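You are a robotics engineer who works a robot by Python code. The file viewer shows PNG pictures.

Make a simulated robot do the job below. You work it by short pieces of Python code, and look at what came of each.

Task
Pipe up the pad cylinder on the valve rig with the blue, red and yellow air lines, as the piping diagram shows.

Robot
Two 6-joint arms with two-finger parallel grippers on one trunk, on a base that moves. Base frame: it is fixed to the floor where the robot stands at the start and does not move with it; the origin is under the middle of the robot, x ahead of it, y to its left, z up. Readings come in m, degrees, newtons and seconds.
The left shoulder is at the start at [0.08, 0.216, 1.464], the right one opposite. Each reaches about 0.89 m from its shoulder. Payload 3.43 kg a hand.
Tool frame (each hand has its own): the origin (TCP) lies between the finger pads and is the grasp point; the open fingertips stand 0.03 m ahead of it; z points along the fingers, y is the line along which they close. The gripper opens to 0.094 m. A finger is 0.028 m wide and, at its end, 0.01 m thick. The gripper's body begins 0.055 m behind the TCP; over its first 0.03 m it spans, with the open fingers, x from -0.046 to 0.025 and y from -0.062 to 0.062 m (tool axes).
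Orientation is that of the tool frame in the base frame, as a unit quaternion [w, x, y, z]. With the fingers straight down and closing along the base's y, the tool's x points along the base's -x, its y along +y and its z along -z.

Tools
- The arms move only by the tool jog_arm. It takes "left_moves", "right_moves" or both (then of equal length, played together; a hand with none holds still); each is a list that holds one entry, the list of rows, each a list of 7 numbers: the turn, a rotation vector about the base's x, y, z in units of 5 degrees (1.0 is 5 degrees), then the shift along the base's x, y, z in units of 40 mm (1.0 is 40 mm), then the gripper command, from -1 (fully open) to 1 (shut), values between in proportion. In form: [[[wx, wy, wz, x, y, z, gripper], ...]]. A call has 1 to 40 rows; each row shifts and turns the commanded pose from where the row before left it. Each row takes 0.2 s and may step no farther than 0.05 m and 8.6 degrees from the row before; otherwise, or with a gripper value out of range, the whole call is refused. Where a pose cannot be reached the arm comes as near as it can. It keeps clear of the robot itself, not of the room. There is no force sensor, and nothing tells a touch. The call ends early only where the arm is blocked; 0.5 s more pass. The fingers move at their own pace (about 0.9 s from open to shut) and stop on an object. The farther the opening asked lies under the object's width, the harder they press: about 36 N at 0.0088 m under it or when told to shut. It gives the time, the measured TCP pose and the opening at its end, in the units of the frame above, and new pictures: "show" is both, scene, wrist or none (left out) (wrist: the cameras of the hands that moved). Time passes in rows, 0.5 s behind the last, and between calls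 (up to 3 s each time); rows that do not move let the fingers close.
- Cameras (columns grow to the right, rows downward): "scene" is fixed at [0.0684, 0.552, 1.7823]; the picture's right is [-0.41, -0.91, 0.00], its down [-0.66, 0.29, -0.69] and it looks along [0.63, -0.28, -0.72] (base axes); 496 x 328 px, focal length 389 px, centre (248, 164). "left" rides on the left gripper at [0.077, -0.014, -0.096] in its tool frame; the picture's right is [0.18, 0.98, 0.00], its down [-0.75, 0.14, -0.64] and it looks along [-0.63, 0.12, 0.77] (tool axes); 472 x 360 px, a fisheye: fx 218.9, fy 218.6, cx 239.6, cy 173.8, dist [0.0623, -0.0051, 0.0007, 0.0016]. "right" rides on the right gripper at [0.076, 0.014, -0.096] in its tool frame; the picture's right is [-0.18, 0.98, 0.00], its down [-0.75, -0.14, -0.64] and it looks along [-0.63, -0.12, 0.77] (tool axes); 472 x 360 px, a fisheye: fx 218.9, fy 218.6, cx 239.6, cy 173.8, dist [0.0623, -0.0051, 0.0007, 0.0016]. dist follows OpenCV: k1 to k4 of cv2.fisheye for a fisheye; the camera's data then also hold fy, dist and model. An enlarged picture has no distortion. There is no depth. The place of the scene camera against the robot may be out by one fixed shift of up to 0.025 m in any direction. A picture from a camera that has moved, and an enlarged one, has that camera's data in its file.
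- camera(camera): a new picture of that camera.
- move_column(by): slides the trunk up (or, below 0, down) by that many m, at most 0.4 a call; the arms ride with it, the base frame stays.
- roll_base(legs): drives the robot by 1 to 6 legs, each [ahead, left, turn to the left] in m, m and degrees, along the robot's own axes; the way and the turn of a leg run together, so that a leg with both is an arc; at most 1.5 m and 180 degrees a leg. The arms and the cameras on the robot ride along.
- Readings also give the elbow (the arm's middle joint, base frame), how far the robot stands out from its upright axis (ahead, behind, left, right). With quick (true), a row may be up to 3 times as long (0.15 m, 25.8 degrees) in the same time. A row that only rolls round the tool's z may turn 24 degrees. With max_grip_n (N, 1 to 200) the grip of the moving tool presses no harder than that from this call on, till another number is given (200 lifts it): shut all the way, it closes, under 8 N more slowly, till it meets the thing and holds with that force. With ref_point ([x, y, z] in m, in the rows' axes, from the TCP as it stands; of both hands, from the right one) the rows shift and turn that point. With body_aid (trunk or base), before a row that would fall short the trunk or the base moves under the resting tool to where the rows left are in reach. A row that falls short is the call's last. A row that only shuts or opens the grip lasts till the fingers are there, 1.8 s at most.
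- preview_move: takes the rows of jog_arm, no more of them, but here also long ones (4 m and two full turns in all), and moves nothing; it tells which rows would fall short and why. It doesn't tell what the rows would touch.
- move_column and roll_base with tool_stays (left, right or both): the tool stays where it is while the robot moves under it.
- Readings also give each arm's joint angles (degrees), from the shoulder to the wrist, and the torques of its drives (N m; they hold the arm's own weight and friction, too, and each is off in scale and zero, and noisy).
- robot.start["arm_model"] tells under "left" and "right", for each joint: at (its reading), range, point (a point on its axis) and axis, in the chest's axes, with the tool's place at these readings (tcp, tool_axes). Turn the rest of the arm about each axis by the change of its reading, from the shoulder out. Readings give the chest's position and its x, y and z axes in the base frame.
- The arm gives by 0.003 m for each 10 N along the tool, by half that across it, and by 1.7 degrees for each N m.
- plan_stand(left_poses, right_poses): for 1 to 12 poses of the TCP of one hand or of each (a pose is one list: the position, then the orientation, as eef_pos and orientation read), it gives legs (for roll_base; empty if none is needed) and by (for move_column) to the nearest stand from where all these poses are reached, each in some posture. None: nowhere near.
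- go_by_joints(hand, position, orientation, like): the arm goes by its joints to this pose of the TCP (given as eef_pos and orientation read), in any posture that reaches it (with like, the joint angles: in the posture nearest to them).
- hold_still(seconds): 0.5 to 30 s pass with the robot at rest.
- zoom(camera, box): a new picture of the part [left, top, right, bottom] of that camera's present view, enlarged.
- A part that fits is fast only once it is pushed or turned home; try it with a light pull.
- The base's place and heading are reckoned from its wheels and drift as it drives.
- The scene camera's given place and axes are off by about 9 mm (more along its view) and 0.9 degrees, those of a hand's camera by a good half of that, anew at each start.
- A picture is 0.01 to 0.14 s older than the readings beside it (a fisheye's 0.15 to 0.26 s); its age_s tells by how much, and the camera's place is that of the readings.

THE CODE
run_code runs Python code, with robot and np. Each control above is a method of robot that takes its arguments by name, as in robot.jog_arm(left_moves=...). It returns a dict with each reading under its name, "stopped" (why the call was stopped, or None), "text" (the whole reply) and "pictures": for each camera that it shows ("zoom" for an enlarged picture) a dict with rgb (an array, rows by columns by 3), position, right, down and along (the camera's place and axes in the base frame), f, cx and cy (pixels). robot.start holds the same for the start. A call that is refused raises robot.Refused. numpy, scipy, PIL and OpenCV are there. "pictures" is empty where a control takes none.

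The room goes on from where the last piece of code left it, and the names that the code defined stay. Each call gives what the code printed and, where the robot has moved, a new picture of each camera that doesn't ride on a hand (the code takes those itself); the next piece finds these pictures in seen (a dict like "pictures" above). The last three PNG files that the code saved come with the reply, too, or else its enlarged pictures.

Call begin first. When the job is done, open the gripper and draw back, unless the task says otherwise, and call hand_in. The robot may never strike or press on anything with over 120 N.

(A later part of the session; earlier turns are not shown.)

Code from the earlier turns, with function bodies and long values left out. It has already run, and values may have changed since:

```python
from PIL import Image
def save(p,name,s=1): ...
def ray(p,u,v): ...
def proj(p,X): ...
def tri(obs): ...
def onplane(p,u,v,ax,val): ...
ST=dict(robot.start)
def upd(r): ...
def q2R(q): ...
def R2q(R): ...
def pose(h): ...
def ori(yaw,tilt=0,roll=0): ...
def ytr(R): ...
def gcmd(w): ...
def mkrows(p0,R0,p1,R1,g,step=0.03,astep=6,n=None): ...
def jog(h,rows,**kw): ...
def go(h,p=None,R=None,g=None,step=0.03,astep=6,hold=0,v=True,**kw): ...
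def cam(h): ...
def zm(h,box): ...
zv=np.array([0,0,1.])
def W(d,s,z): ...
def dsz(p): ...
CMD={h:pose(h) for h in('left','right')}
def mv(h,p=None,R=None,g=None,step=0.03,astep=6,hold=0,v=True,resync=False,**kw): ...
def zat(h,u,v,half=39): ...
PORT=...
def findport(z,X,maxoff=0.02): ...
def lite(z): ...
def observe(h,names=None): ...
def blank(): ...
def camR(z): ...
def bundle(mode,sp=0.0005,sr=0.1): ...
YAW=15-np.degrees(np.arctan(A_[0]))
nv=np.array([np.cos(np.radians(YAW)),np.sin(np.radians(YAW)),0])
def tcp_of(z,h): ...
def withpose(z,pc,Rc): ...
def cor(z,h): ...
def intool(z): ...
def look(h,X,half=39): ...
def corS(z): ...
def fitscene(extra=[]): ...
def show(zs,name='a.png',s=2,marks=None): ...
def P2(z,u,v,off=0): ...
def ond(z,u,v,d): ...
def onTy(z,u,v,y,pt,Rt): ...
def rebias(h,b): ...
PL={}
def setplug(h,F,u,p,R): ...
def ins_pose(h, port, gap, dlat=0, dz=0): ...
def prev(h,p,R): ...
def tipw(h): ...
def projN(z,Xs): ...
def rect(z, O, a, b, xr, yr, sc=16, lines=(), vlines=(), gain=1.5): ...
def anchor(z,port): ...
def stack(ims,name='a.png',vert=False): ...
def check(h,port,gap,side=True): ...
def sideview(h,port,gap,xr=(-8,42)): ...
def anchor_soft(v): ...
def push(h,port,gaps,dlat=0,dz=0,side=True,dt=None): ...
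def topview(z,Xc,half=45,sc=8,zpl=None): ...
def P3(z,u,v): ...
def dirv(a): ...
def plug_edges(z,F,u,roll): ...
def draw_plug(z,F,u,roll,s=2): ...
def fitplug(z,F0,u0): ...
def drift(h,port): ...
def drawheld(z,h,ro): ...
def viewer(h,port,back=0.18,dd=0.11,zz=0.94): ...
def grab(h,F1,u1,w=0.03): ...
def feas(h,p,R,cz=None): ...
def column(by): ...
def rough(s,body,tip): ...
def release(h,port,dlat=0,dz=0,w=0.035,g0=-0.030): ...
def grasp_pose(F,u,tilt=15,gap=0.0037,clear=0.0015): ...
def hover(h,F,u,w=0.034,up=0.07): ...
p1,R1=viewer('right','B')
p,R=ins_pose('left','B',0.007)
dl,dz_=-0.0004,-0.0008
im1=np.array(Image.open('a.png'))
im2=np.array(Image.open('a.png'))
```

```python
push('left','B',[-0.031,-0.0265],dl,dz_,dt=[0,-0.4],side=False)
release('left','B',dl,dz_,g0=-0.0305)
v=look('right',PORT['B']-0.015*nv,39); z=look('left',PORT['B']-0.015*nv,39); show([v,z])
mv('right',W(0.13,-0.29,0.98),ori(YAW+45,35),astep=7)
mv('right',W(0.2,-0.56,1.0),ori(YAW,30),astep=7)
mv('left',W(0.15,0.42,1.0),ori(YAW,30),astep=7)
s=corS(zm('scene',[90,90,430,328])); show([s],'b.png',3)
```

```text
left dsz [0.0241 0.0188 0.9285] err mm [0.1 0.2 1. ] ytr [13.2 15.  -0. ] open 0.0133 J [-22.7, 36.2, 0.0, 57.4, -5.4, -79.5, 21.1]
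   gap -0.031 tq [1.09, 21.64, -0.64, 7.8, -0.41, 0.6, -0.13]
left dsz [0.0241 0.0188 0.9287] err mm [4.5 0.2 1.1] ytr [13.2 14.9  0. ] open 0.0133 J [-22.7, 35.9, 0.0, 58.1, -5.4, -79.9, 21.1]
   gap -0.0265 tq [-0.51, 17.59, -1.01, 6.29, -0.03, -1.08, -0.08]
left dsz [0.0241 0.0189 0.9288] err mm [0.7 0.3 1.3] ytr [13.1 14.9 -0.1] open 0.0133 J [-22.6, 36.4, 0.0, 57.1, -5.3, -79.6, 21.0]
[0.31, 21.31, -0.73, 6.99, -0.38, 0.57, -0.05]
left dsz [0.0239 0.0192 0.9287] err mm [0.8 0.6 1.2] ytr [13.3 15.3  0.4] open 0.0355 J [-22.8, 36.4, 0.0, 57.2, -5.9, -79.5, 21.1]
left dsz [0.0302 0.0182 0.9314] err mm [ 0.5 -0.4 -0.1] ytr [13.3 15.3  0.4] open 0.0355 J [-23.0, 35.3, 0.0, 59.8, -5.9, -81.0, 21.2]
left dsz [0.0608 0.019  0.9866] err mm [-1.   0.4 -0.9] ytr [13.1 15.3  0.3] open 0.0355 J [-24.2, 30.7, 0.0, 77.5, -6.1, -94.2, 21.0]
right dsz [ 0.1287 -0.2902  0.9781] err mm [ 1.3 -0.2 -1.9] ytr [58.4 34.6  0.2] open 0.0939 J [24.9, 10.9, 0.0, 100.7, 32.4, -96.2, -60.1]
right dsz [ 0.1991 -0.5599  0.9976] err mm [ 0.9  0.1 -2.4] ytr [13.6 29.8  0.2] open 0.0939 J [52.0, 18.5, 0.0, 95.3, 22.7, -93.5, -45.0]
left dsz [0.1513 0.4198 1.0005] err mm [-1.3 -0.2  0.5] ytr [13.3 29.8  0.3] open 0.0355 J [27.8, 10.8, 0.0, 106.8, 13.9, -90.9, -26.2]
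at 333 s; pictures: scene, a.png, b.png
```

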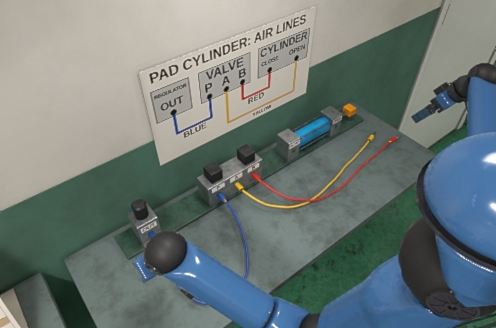

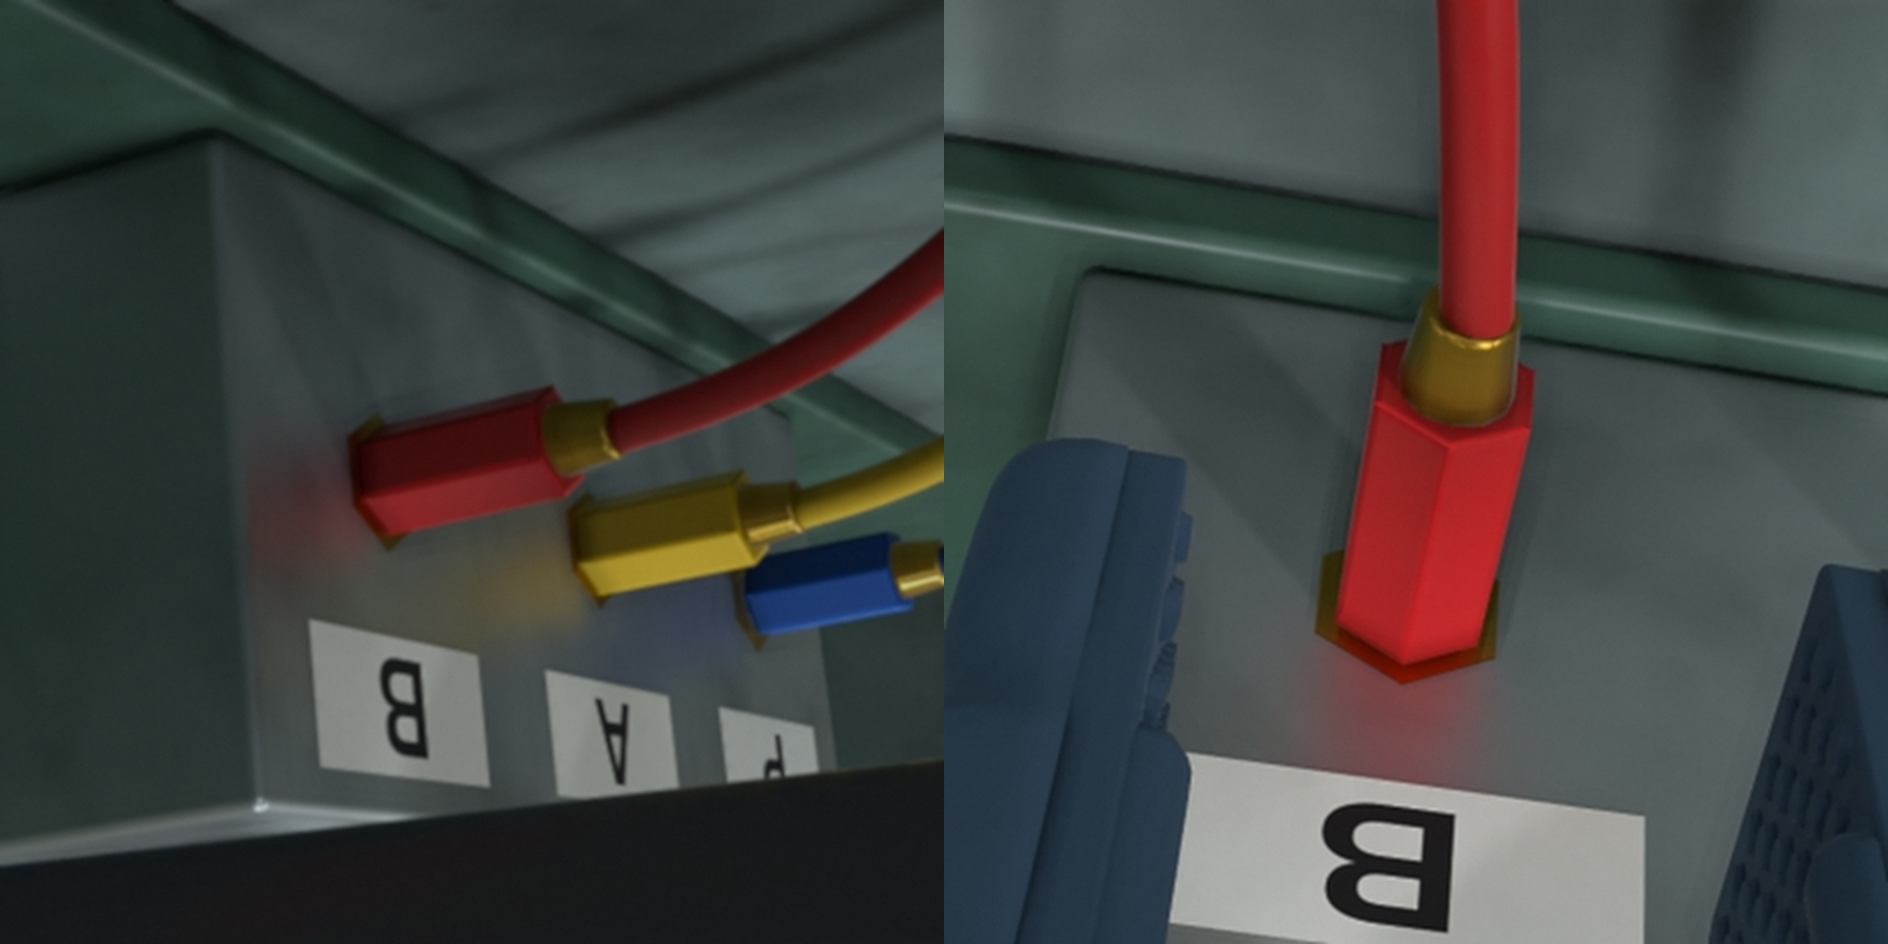

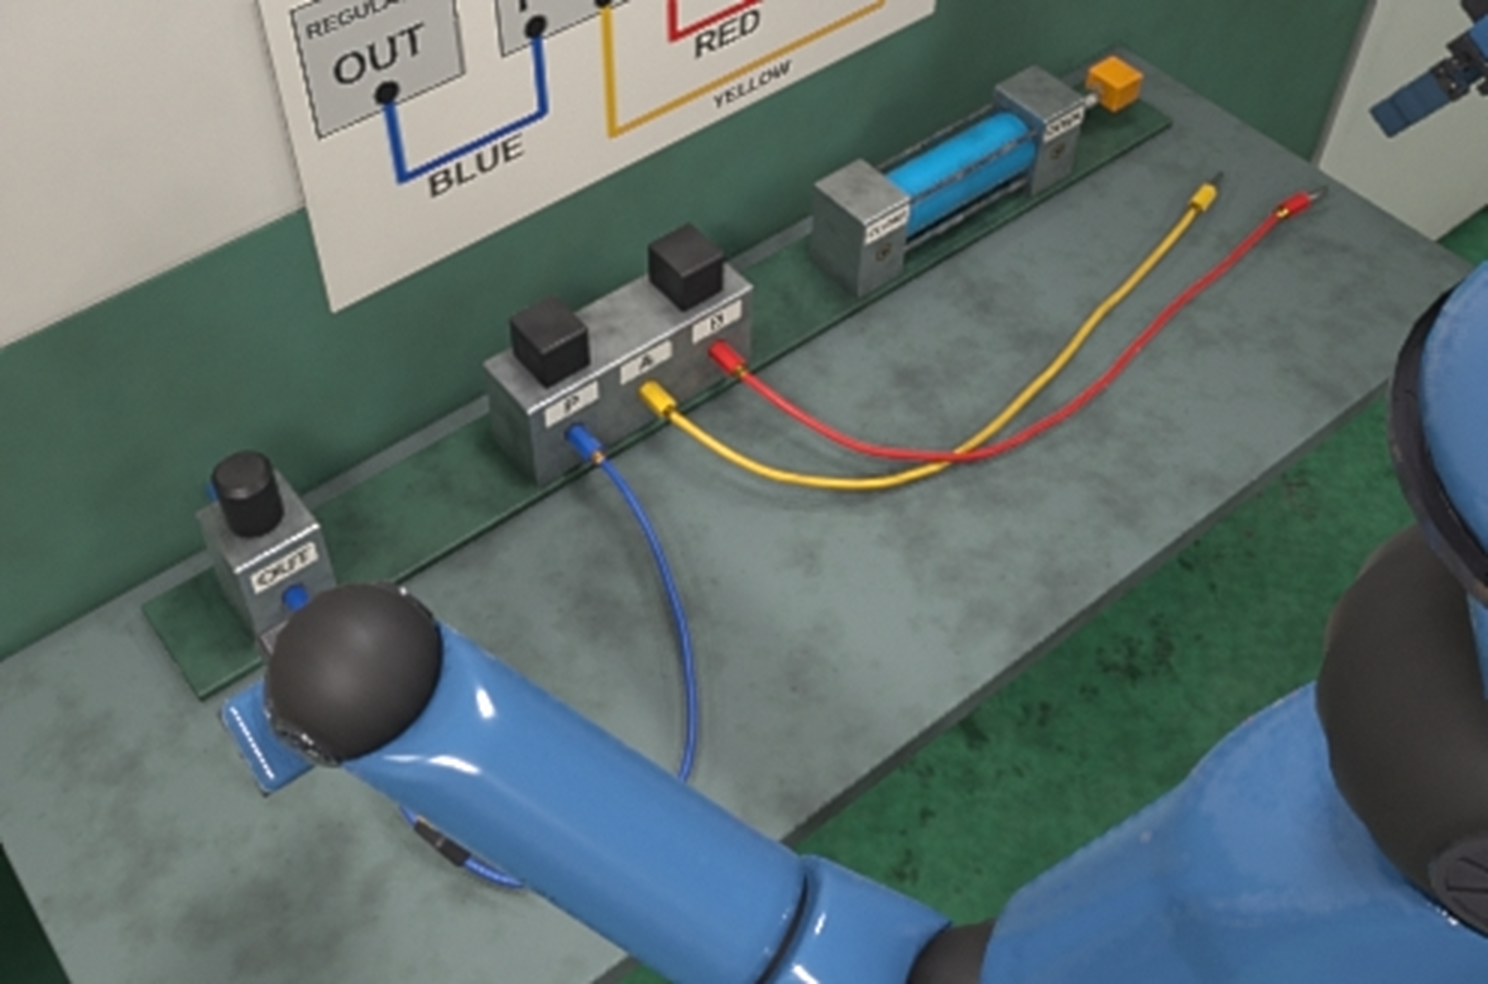

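```python
rebias('right',[0.0008,-0.0004,-0.001])
F,u=rough(s,(1295,205),(1323,190))
u=dirv(YAW-78)
gp,gR=grasp_pose(F,u); print(feas('right',gp+0.07*zv,gR),feas('right',gp,gR))
F1,u1,ro=hover('right',F,u)
```

```text
body [ 0.1413 -0.5041  0.858 ] yaw -80.93582275711897
(0.553, 91.2) (0.589, 79.4)
right dsz [ 0.149  -0.4908  0.9547] err mm [ 0.4 -0.2 -0.4] ytr [-64.6  14.7  -0.1] open 0.0337 J [29.6, 23.0, 0.0, 84.4, -11.4, -97.7, 47.6]
right dsz [ 0.1493 -0.4902  0.9199] err mm [ 0.2  0.3 -0.2] ytr [-64.5  14.7  -0.1] open 0.0337 J [29.6, 22.2, 0.0, 79.1, -11.2, -91.9, 48.7]
fit [np.float64(-1.222), np.float64(-0.955), np.float64(-0.947), np.float64(-0.947), np.float64(-0.947)] F [ 0.143 -0.515  0.858] yaw -80.8 roll 11.1 shift [0.2 1.2]
at 337 s; pictures: scene, a.png, b.png
```

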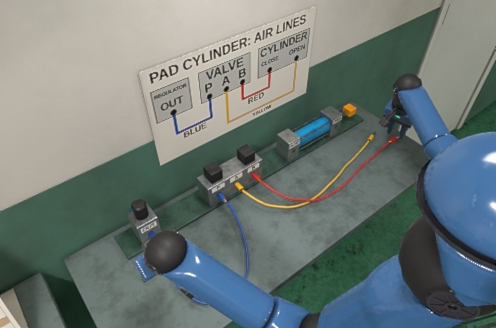

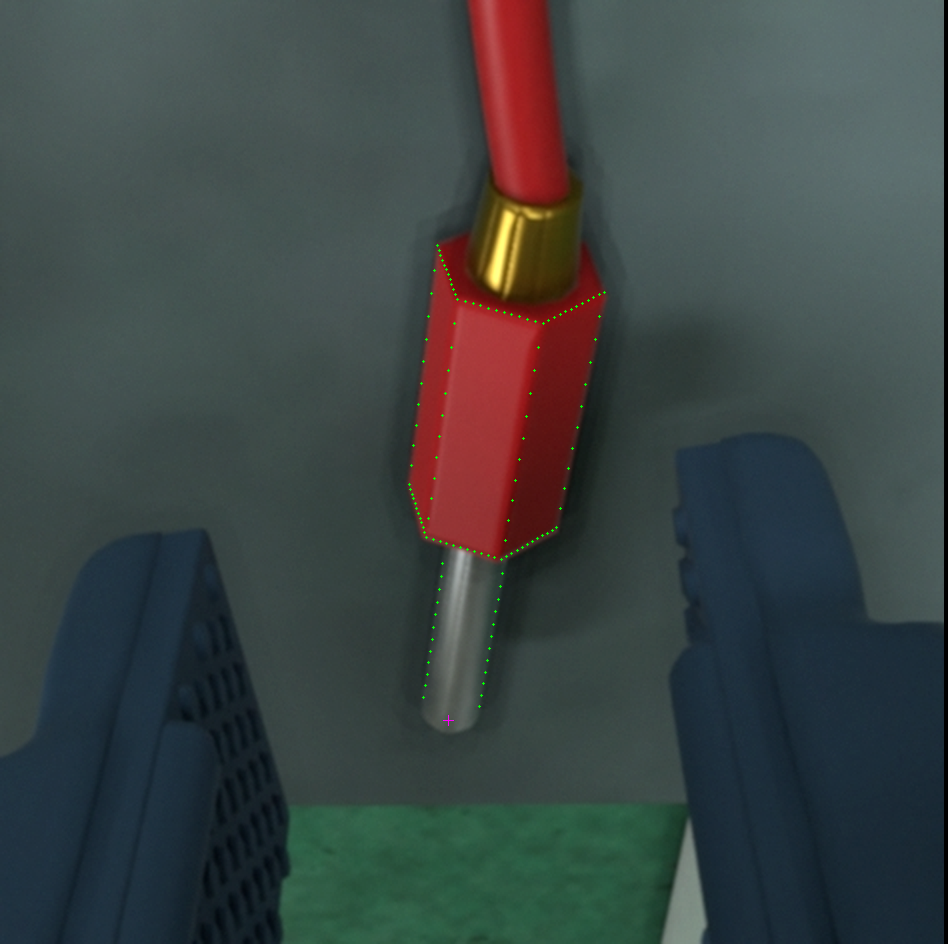

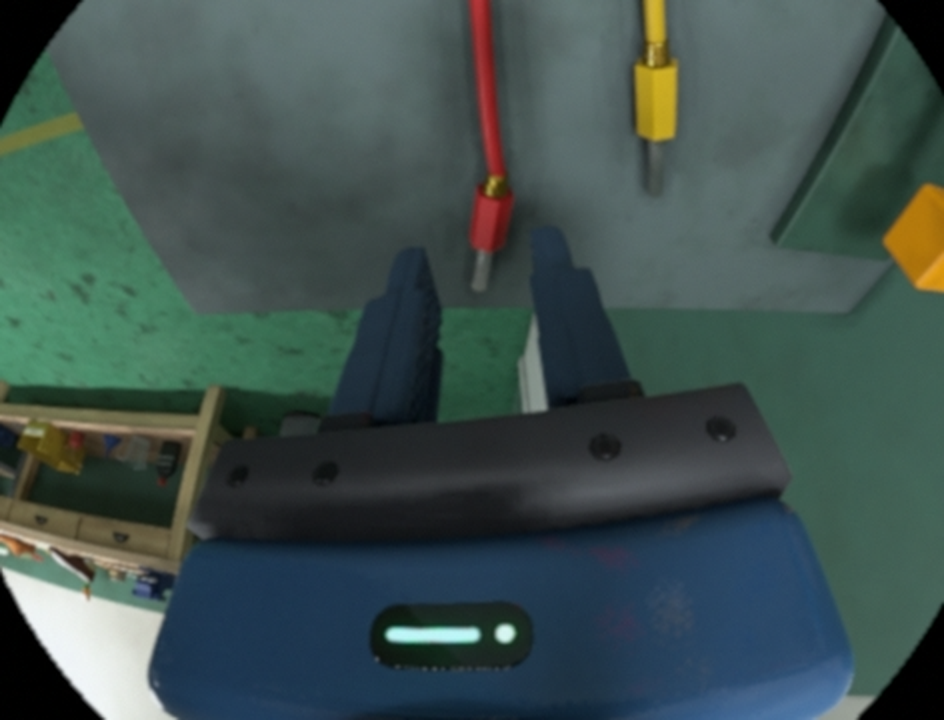

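```python
grab('right',F1,u1); PL['right']['F'][1]=0.0005
mv('right',CMD['right'][0]+0.025*zv,step=0.007)
mv('right',W(0.11,-0.44,0.985),ori(YAW-70,15),step=0.012,astep=4)
mv('right',W(0.09,-0.30,1.0),ori(YAW-40,15),step=0.012,astep=4)
s1=corS(zm('scene',[150,90,450,290]))
mv('right',W(0.085,-0.17,0.99),ori(YAW-8,15),step=0.012,astep=4)
p,R=ins_pose('right','CLOSE',0.025)
mv('right',p+0.03*zv,R,step=0.01,astep=4)
mv('right',p,R,step=0.01,hold=2)
s2=corS(zm('scene',[150,90,450,290])); show([s1,s2],'b.png',2)
```

```text
right dsz [ 0.1408 -0.489   0.896 ] err mm [ 0.3  1.  -1.1] ytr [-80.8  14.8   0.1] open 0.0297 J [28.2, 25.4, 0.0, 70.0, -13.7, -89.5, 67.1]
fit [np.float64(-1.229), np.float64(-1.229), np.float64(-1.229), np.float64(-1.229), np.float64(-1.229)] F [ 0.1438 -0.5124  0.858 ] yaw -81.6 roll 9.5 shift [-2.5 -1. ]
right dsz [ 0.1417 -0.4894  0.8836] err mm [-0.4 -0.9 -1. ] ytr [-81.7  14.9   0.1] open 0.0297 J [28.1, 25.5, 0.0, 67.5, -13.8, -87.5, 68.7]
right dsz [ 0.1415 -0.4893  0.8833] err mm [-0.2 -0.8 -1.3] ytr [-81.7  14.9   0.1] open 0.0136 J [28.1, 25.5, 0.0, 67.4, -13.8, -87.4, 68.7]
plug in tool [-0.0171  0.      0.0314] [-0.9663  0.      0.2574]
right dsz [ 0.1427 -0.4887  0.9095] err mm [-1.4 -0.2 -0.1] ytr [-81.7  14.8   0.1] open 0.0136 J [28.1, 25.2, 0.0, 72.4, -13.8, -92.1, 67.6]
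right dsz [ 0.1099 -0.4405  0.9848] err mm [ 0.1 -0.5 -0.2] ytr [-56.5  14.9  -0.1] open 0.0136 J [23.0, 25.3, 0.0, 86.2, -11.4, -101.2, 45.4]
right dsz [ 0.0904 -0.3013  1.0008] err mm [-0.4 -1.3  0.8] ytr [-26.4  14.9   0.3] open 0.0136 J [8.8, 21.1, 0.0, 95.9, -8.0, -104.0, 30.0]
right dsz [ 0.0838 -0.1703  0.9888] err mm [ 1.2 -0.3 -1.2] ytr [ 5.5 15.  -0.1] open 0.0136 J [-4.3, 19.4, 0.0, 96.2, -3.8, -101.2, 12.8]
right dsz [ 0.0793 -0.1539  0.9571] err mm [ 0.2 -1.3 -0.2] ytr [13.3 14.9 -0. ] open 0.0136 J [-5.4, 18.9, 0.0, 90.9, -1.7, -95.0, 6.7]
right dsz [ 0.0786 -0.1525  0.9261] err mm [ 1.   0.  -1.2] ytr [13.2 14.9  0. ] open 0.0136 J [-5.3, 18.0, 0.0, 86.8, -1.7, -90.0, 6.9]
at 353 s; pictures: scene, a.png, b.png
```

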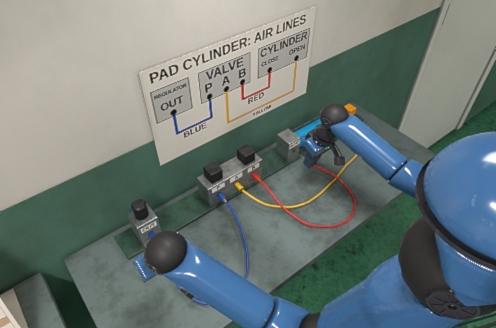

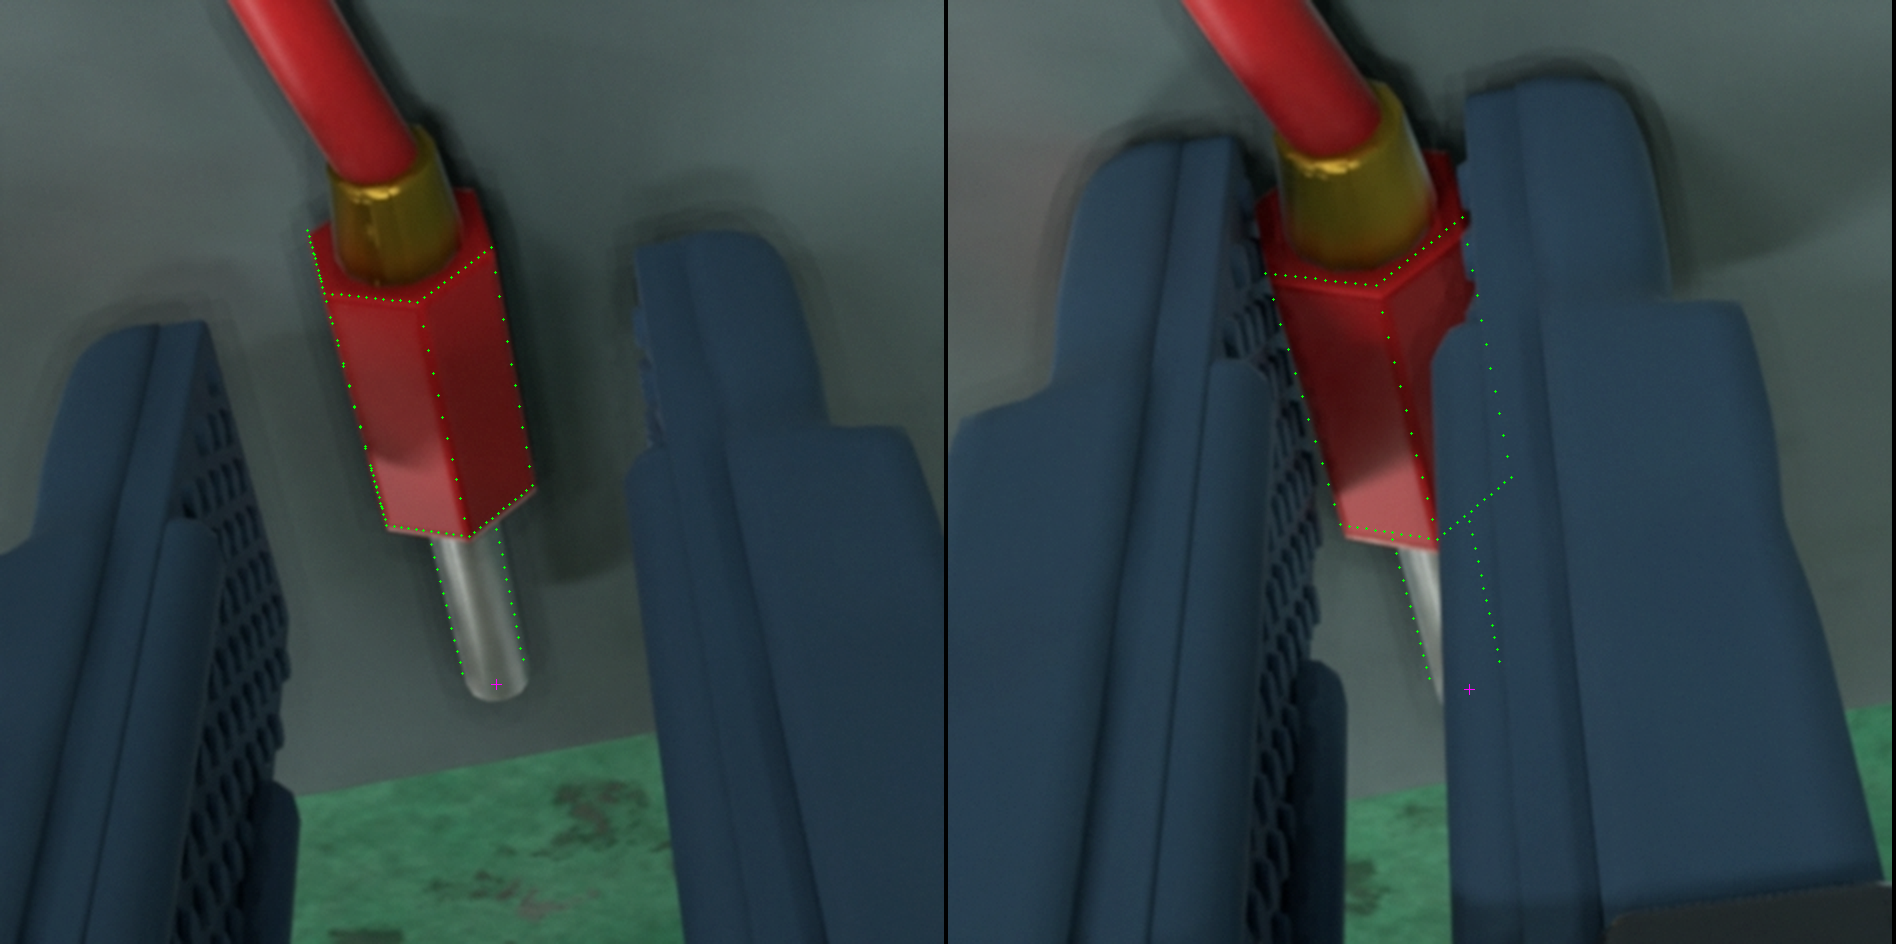

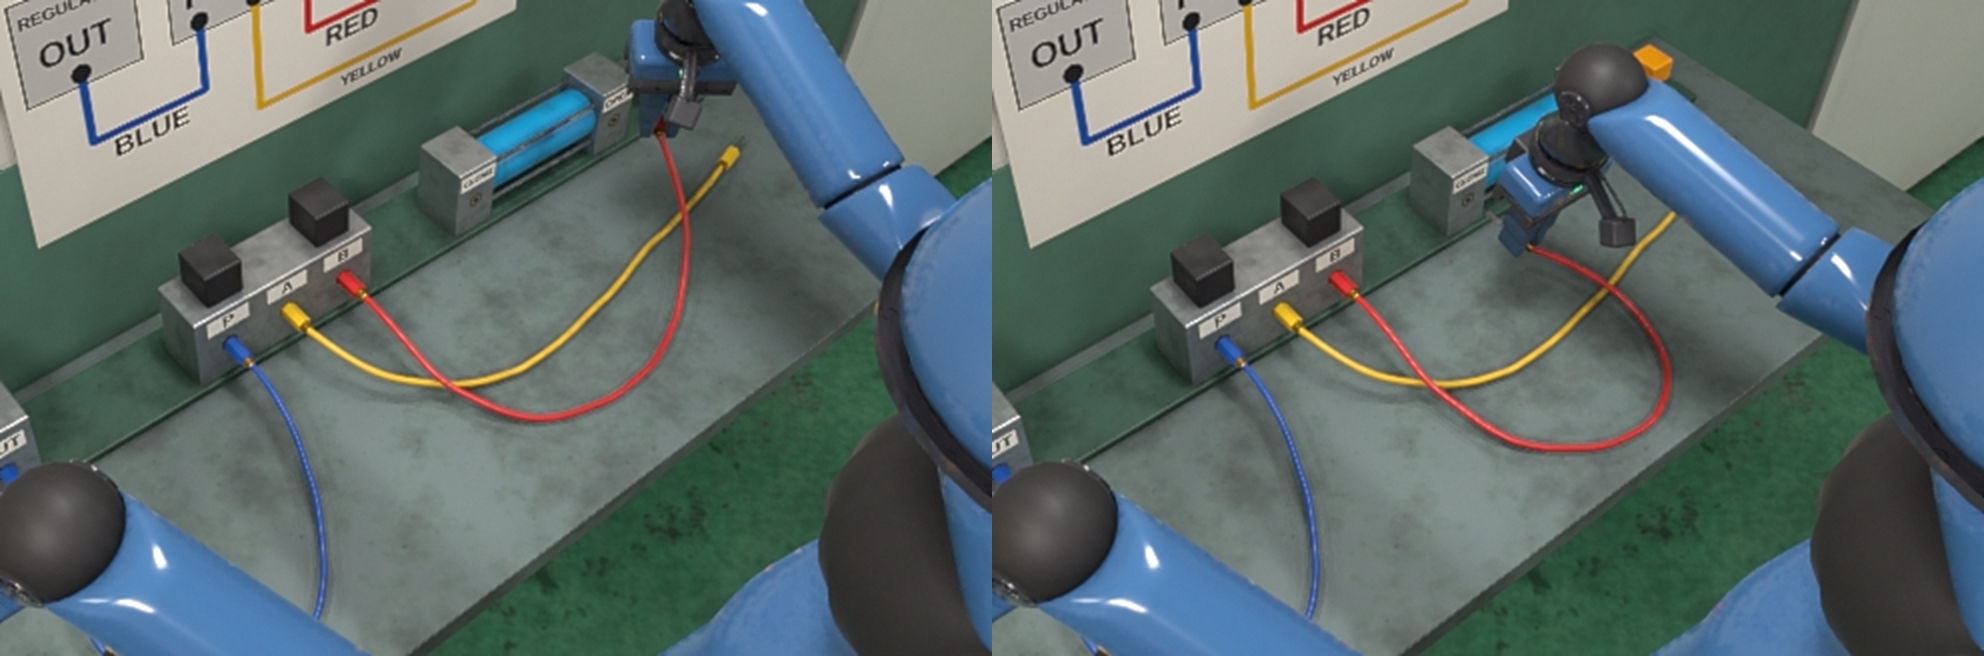

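```python
p1,R1=viewer('left','CLOSE',back=0.17,zz=0.957)
mv('left',W(0.13,0.14,0.98),ori(YAW-45,35),astep=7,g=-1)
mv('left',p1,R1,hold=2)
rebias('right',[0,-0.0005,-0.0005])
p,R=ins_pose('right','CLOSE',0.007); mv('right',p,R,step=0.005,hold=3)
check('right','CLOSE',0.007)
```

```text
left dsz [0.1297 0.1398 0.9807] err mm [ 0.3 -0.2  0.7] ytr [-31.6  34.8   0.2] open 0.0942 J [-1.4, 7.6, 0.0, 105.5, 23.8, -87.0, -40.9]
left dsz [0.1096 0.018  0.9563] err mm [ 0.4  0.  -0.7] ytr [-58.8  35.    0.3] open 0.0942 J [-12.9, 18.4, 0.0, 86.1, 30.0, -85.9, -58.2]
right dsz [ 0.0616 -0.1521  0.9268] err mm [-0.   0.5 -0.5] ytr [13.2 14.9  0. ] open 0.0136 J [-5.3, 20.9, 0.0, 82.5, -1.7, -88.6, 6.8]
anchor shift mm [ 0.7  0.9 -0.6]
at 359 s; pictures: scene, a.png
```

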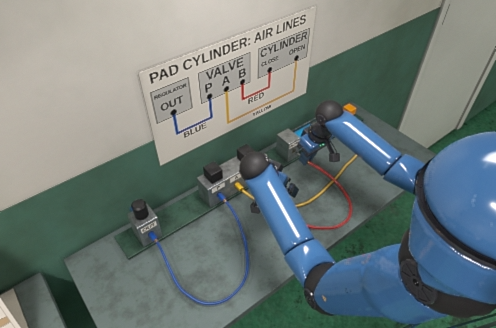

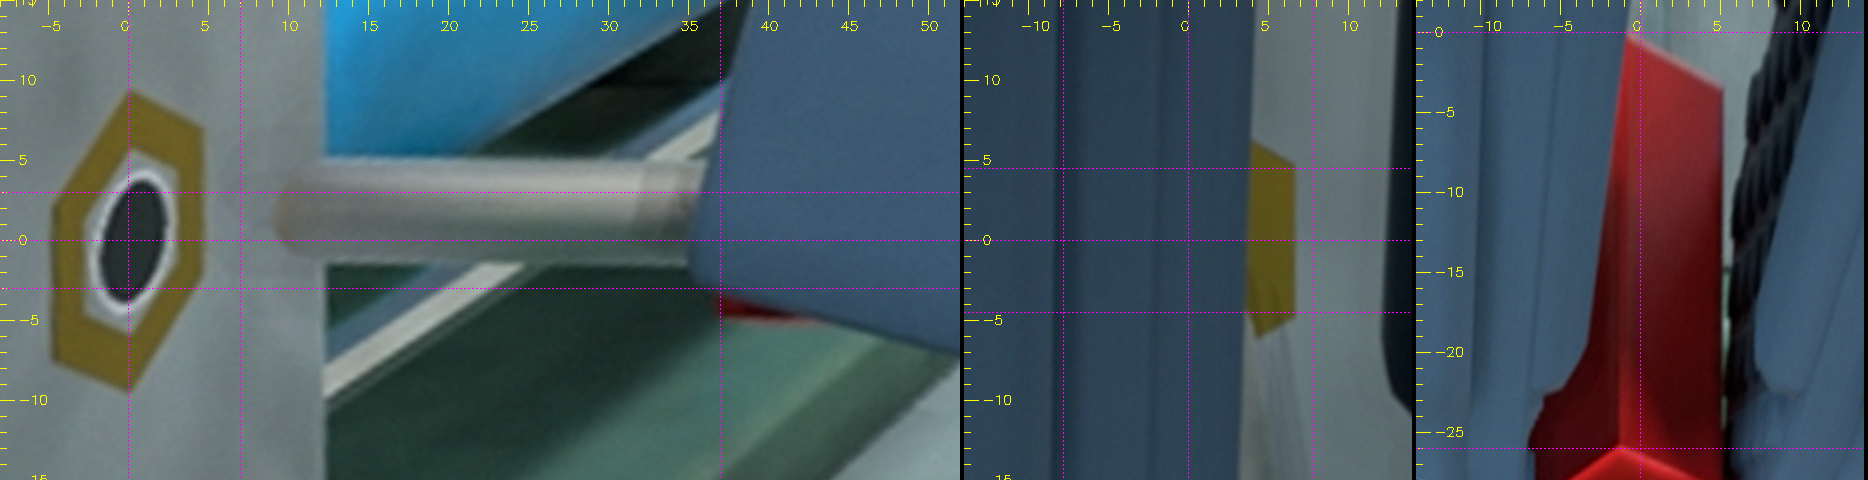

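```python
dl,dz_=0.0012,-0.0013
p,R=ins_pose('right','CLOSE',0.005,dl,dz_); mv('right',p,R,step=0.002,hold=3)
check('right','CLOSE',0.005); print(ST['right_joint torques'])
```

```text
right dsz [ 0.0594 -0.1518  0.9263] err mm [ 0.2 -0.4  0.3] ytr [13.2 14.9  0. ] open 0.0136 J [-5.4, 21.3, 0.0, 81.8, -1.7, -88.2, 6.9]
anchor shift mm [ 0.9  1.1 -0.7]
[-1.63, 13.24, -2.9, 9.25, 0.38, 0.82, -0.07]
at 360 s; pictures: scene, a.png
```

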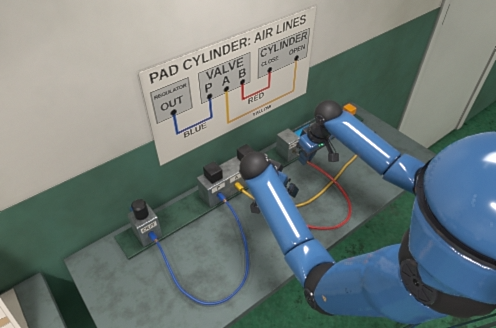

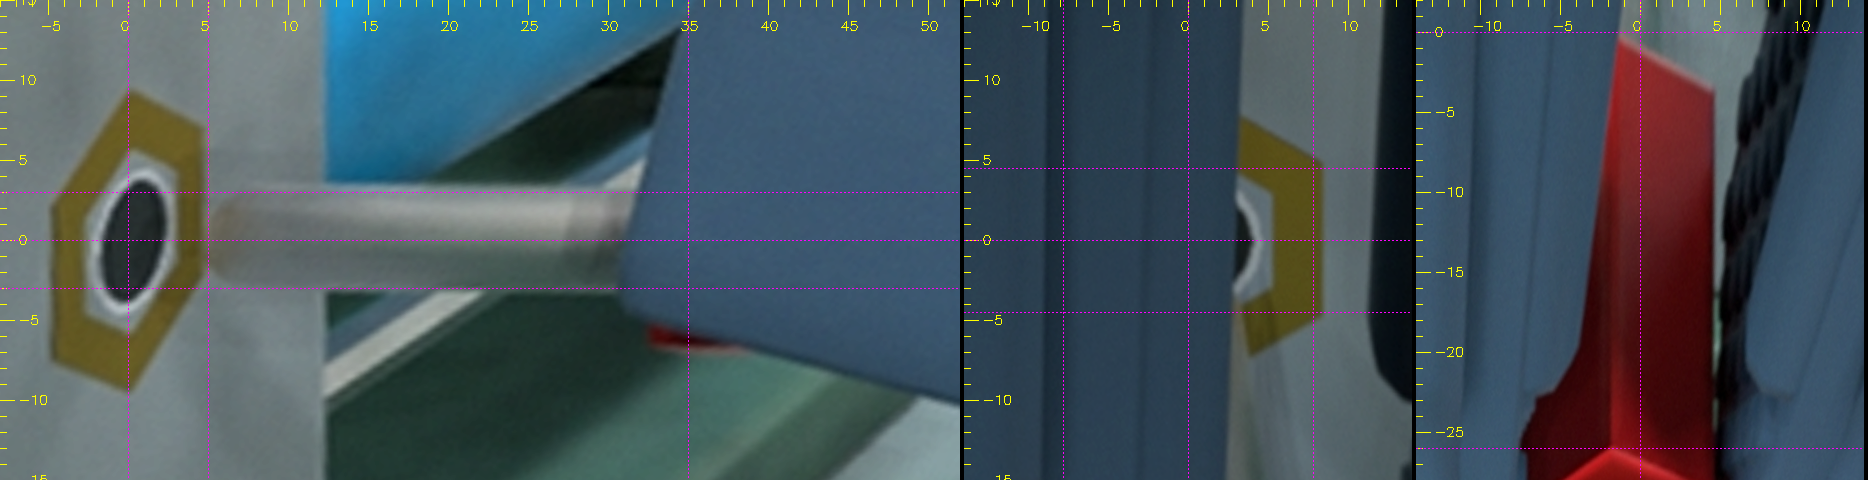

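```python
dl,dz_=0.0007,-0.0015
push('right','CLOSE',[0.001,-0.005,-0.012],dl,dz_)
```

```text
right dsz [ 0.0556 -0.1502  0.9263] err mm [-0.   1.6  0.5] ytr [13.2 14.9  0. ] open 0.0136 J [-5.3, 21.8, 0.0, 81.1, -1.7, -88.0, 6.8]
   gap 0.001 tq [-1.66, 13.12, -3.06, 9.46, 0.41, 0.77, -0.07]
right dsz [ 0.0506 -0.1513  0.9252] err mm [-1.1  0.5 -0.6] ytr [13.2 14.9  0. ] open 0.0136 J [-5.1, 22.6, 0.0, 79.6, -1.6, -87.4, 6.7]
   gap -0.005 tq [-1.11, 14.25, -3.29, 8.48, 0.45, 0.86, -0.02]
right dsz [ 0.0437 -0.1525  0.9253] err mm [-1.1 -0.6 -0.5] ytr [13.7 14.6  0.2] open 0.0136 J [-4.9, 24.0, 0.0, 77.5, -1.4, -87.1, 6.3]
   gap -0.012 tq [0.17, 14.7, -2.38, 9.79, 0.1, 1.1, -0.05]
at 363 s; pictures: scene, a.png
```

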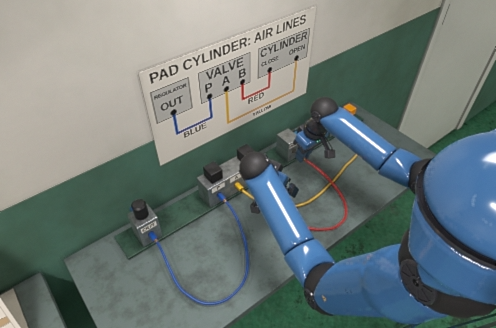

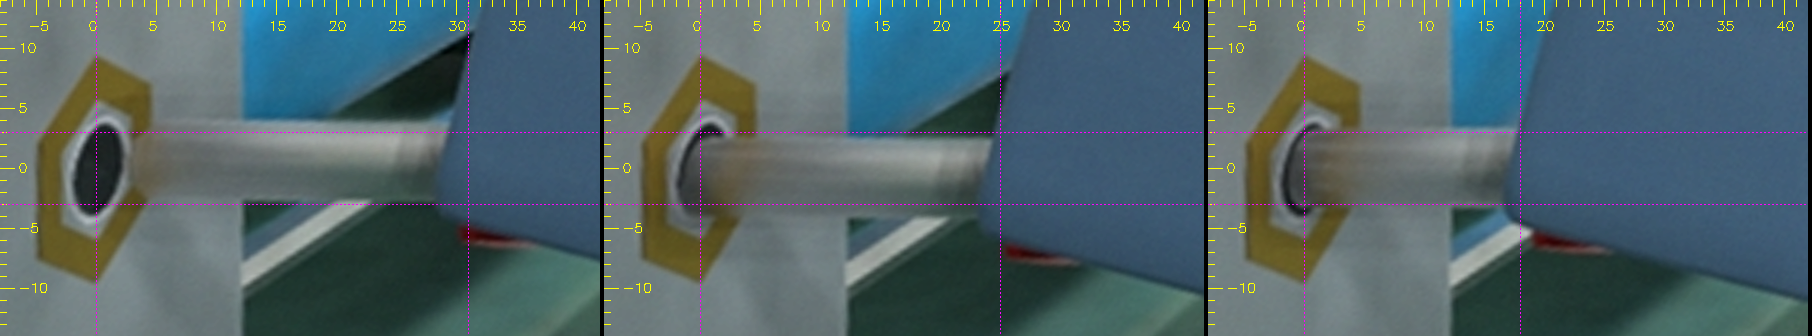

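```python
push('right','CLOSE',[-0.020,-0.028,-0.035],dl,dz_,dt=[0.1,0.6,1.0]); im1=np.array(Image.open('a.png'))
push('right','CLOSE',[-0.0385,-0.0415,-0.044],dl,dz_,dt=[1.1,1.4,1.7]); im2=np.array(Image.open('a.png'))
stack([im1,im2],vert=True)
```

```text
right dsz [ 0.0359 -0.1518  0.9271] err mm [-1.3  0.1  1.4] ytr [13.6 14.6  0.2] open 0.0136 J [-4.9, 25.5, 0.0, 75.2, -1.4, -86.2, 6.4]
   gap -0.02 tq [-0.77, 16.07, -2.93, 9.5, 0.09, 1.9, -0.02]
right dsz [ 0.032  -0.1508  0.9259] err mm [-5.2  1.   0.4] ytr [13.5 14.7 -0. ] open 0.0136 J [-4.9, 26.2, 0.0, 73.8, -1.7, -85.5, 6.4]
   gap -0.028 tq [-0.74, 20.1, -2.84, 10.68, 0.03, 4.55, 0.0]
right dsz [ 0.0247 -0.152   0.9261] err mm [-4.7 -0.2  0.8] ytr [13.6 14.7  0.1] open 0.0136 J [-4.8, 27.6, 0.0, 71.6, -1.6, -84.7, 6.3]
   gap -0.035 tq [-0.79, 19.06, -2.92, 10.62, 0.13, 3.8, -0.05]
right dsz [ 0.0226 -0.1518  0.9254] err mm [-6.   0.1  0.1] ytr [13.5 14.6  0. ] open 0.0136 J [-4.8, 28.1, 0.0, 70.8, -1.6, -84.5, 6.3]
   gap -0.0385 tq [-0.79, 20.98, -3.0, 10.93, 0.06, 4.59, -0.05]
right dsz [ 0.0227 -0.1518  0.9253] err mm [-9.   0.1  0.2] ytr [13.6 14.7  0.1] open 0.0136 J [-4.7, 28.2, 0.0, 70.3, -1.5, -84.0, 6.3]
   gap -0.0415 tq [-0.55, 23.13, -3.17, 12.01, -0.09, 6.6, -0.03]
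right dsz [ 0.0225 -0.1517  0.9253] err mm [-11.2   0.2   0.3] ytr [13.5 14.9 -0. ] open 0.0136 J [-4.8, 28.4, 0.0, 70.0, -1.7, -83.9, 6.4]
   gap -0.044 tq [-0.5, 25.11, -3.16, 12.99, -0.26, 8.53, -0.06]
at 368 s; pictures: scene, a.png
```

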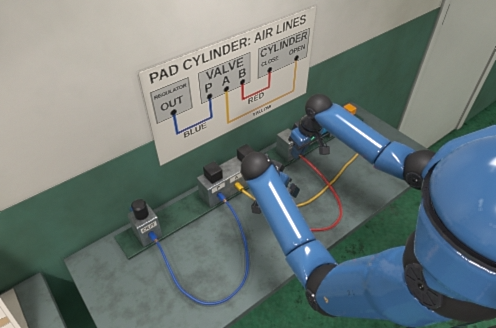

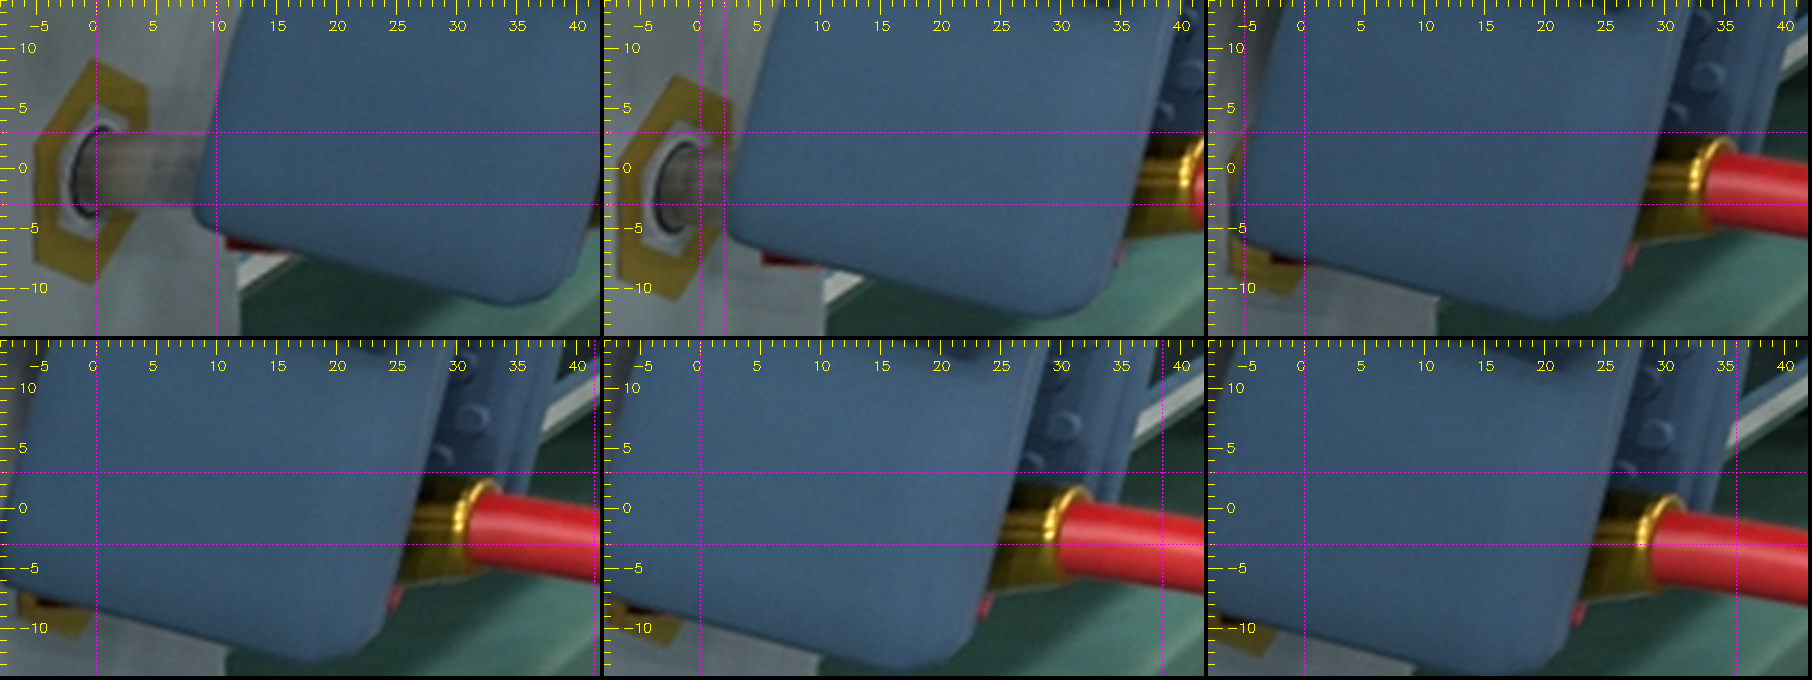

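```python
push('right','CLOSE',[-0.032,-0.0275],dl,dz_,dt=[0,-0.4],side=False)
release('right','CLOSE',dl,dz_,g0=-0.0315)
v=look('left',PORT['CLOSE']-0.015*nv,39); z=look('right',PORT['CLOSE']-0.015*nv,39); show([v,z])
mv('right',W(0.2,-0.56,1.0),ori(YAW,30),astep=7)
s=corS(zm('scene',[90,90,430,328])); show([s],'b.png',3)
```

```text
right dsz [ 0.0225 -0.1517  0.9255] err mm [ 0.   0.2 -0.3] ytr [13.3 14.5  0. ] open 0.0136 J [-4.8, 27.8, 0.0, 71.5, -1.6, -84.9, 6.5]
   gap -0.032 tq [-1.27, 16.59, -3.44, 9.33, 0.42, 1.97, -0.08]
right dsz [ 0.0226 -0.1517  0.9253] err mm [ 4.2  0.2 -0.6] ytr [13.3 14.8  0.1] open 0.0136 J [-4.9, 27.2, 0.0, 72.6, -1.7, -84.9, 6.6]
   gap -0.0275 tq [-2.15, 13.4, -2.89, 7.96, 0.51, -0.66, -0.03]
right dsz [ 0.0226 -0.1517  0.9254] err mm [ 0.4  0.2 -0.4] ytr [13.3 14.7  0.1] open 0.0136 J [-4.8, 27.7, 0.0, 71.5, -1.6, -84.7, 6.5]
[-1.25, 14.83, -2.82, 8.37, 0.56, 0.75, -0.05]
right dsz [ 0.0226 -0.1506  0.9259] err mm [0.5 1.2 0.1] ytr [13.5 14.6  0. ] open 0.0353 J [-4.9, 27.6, 0.0, 71.8, -1.6, -84.8, 6.3]
right dsz [ 0.0296 -0.1524  0.9301] err mm [-0.5 -0.5  0.3] ytr [13.5 14.7 -0. ] open 0.0353 J [-4.8, 26.5, 0.0, 74.4, -1.6, -86.4, 6.2]
right dsz [ 0.0575 -0.1498  0.9877] err mm [0.6 2.1 1.9] ytr [13.5 14.7 -0. ] open 0.0353 J [-5.4, 23.4, 0.0, 89.6, -1.7, -98.3, 6.4]
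right dsz [ 0.1994 -0.5598  1.0009] err mm [0.6 0.2 0.9] ytr [13.6 29.8  0.2] open 0.0353 J [52.0, 18.7, 0.0, 95.6, 22.8, -93.9, -44.7]
at 378 s; pictures: scene, a.png, b.png
```

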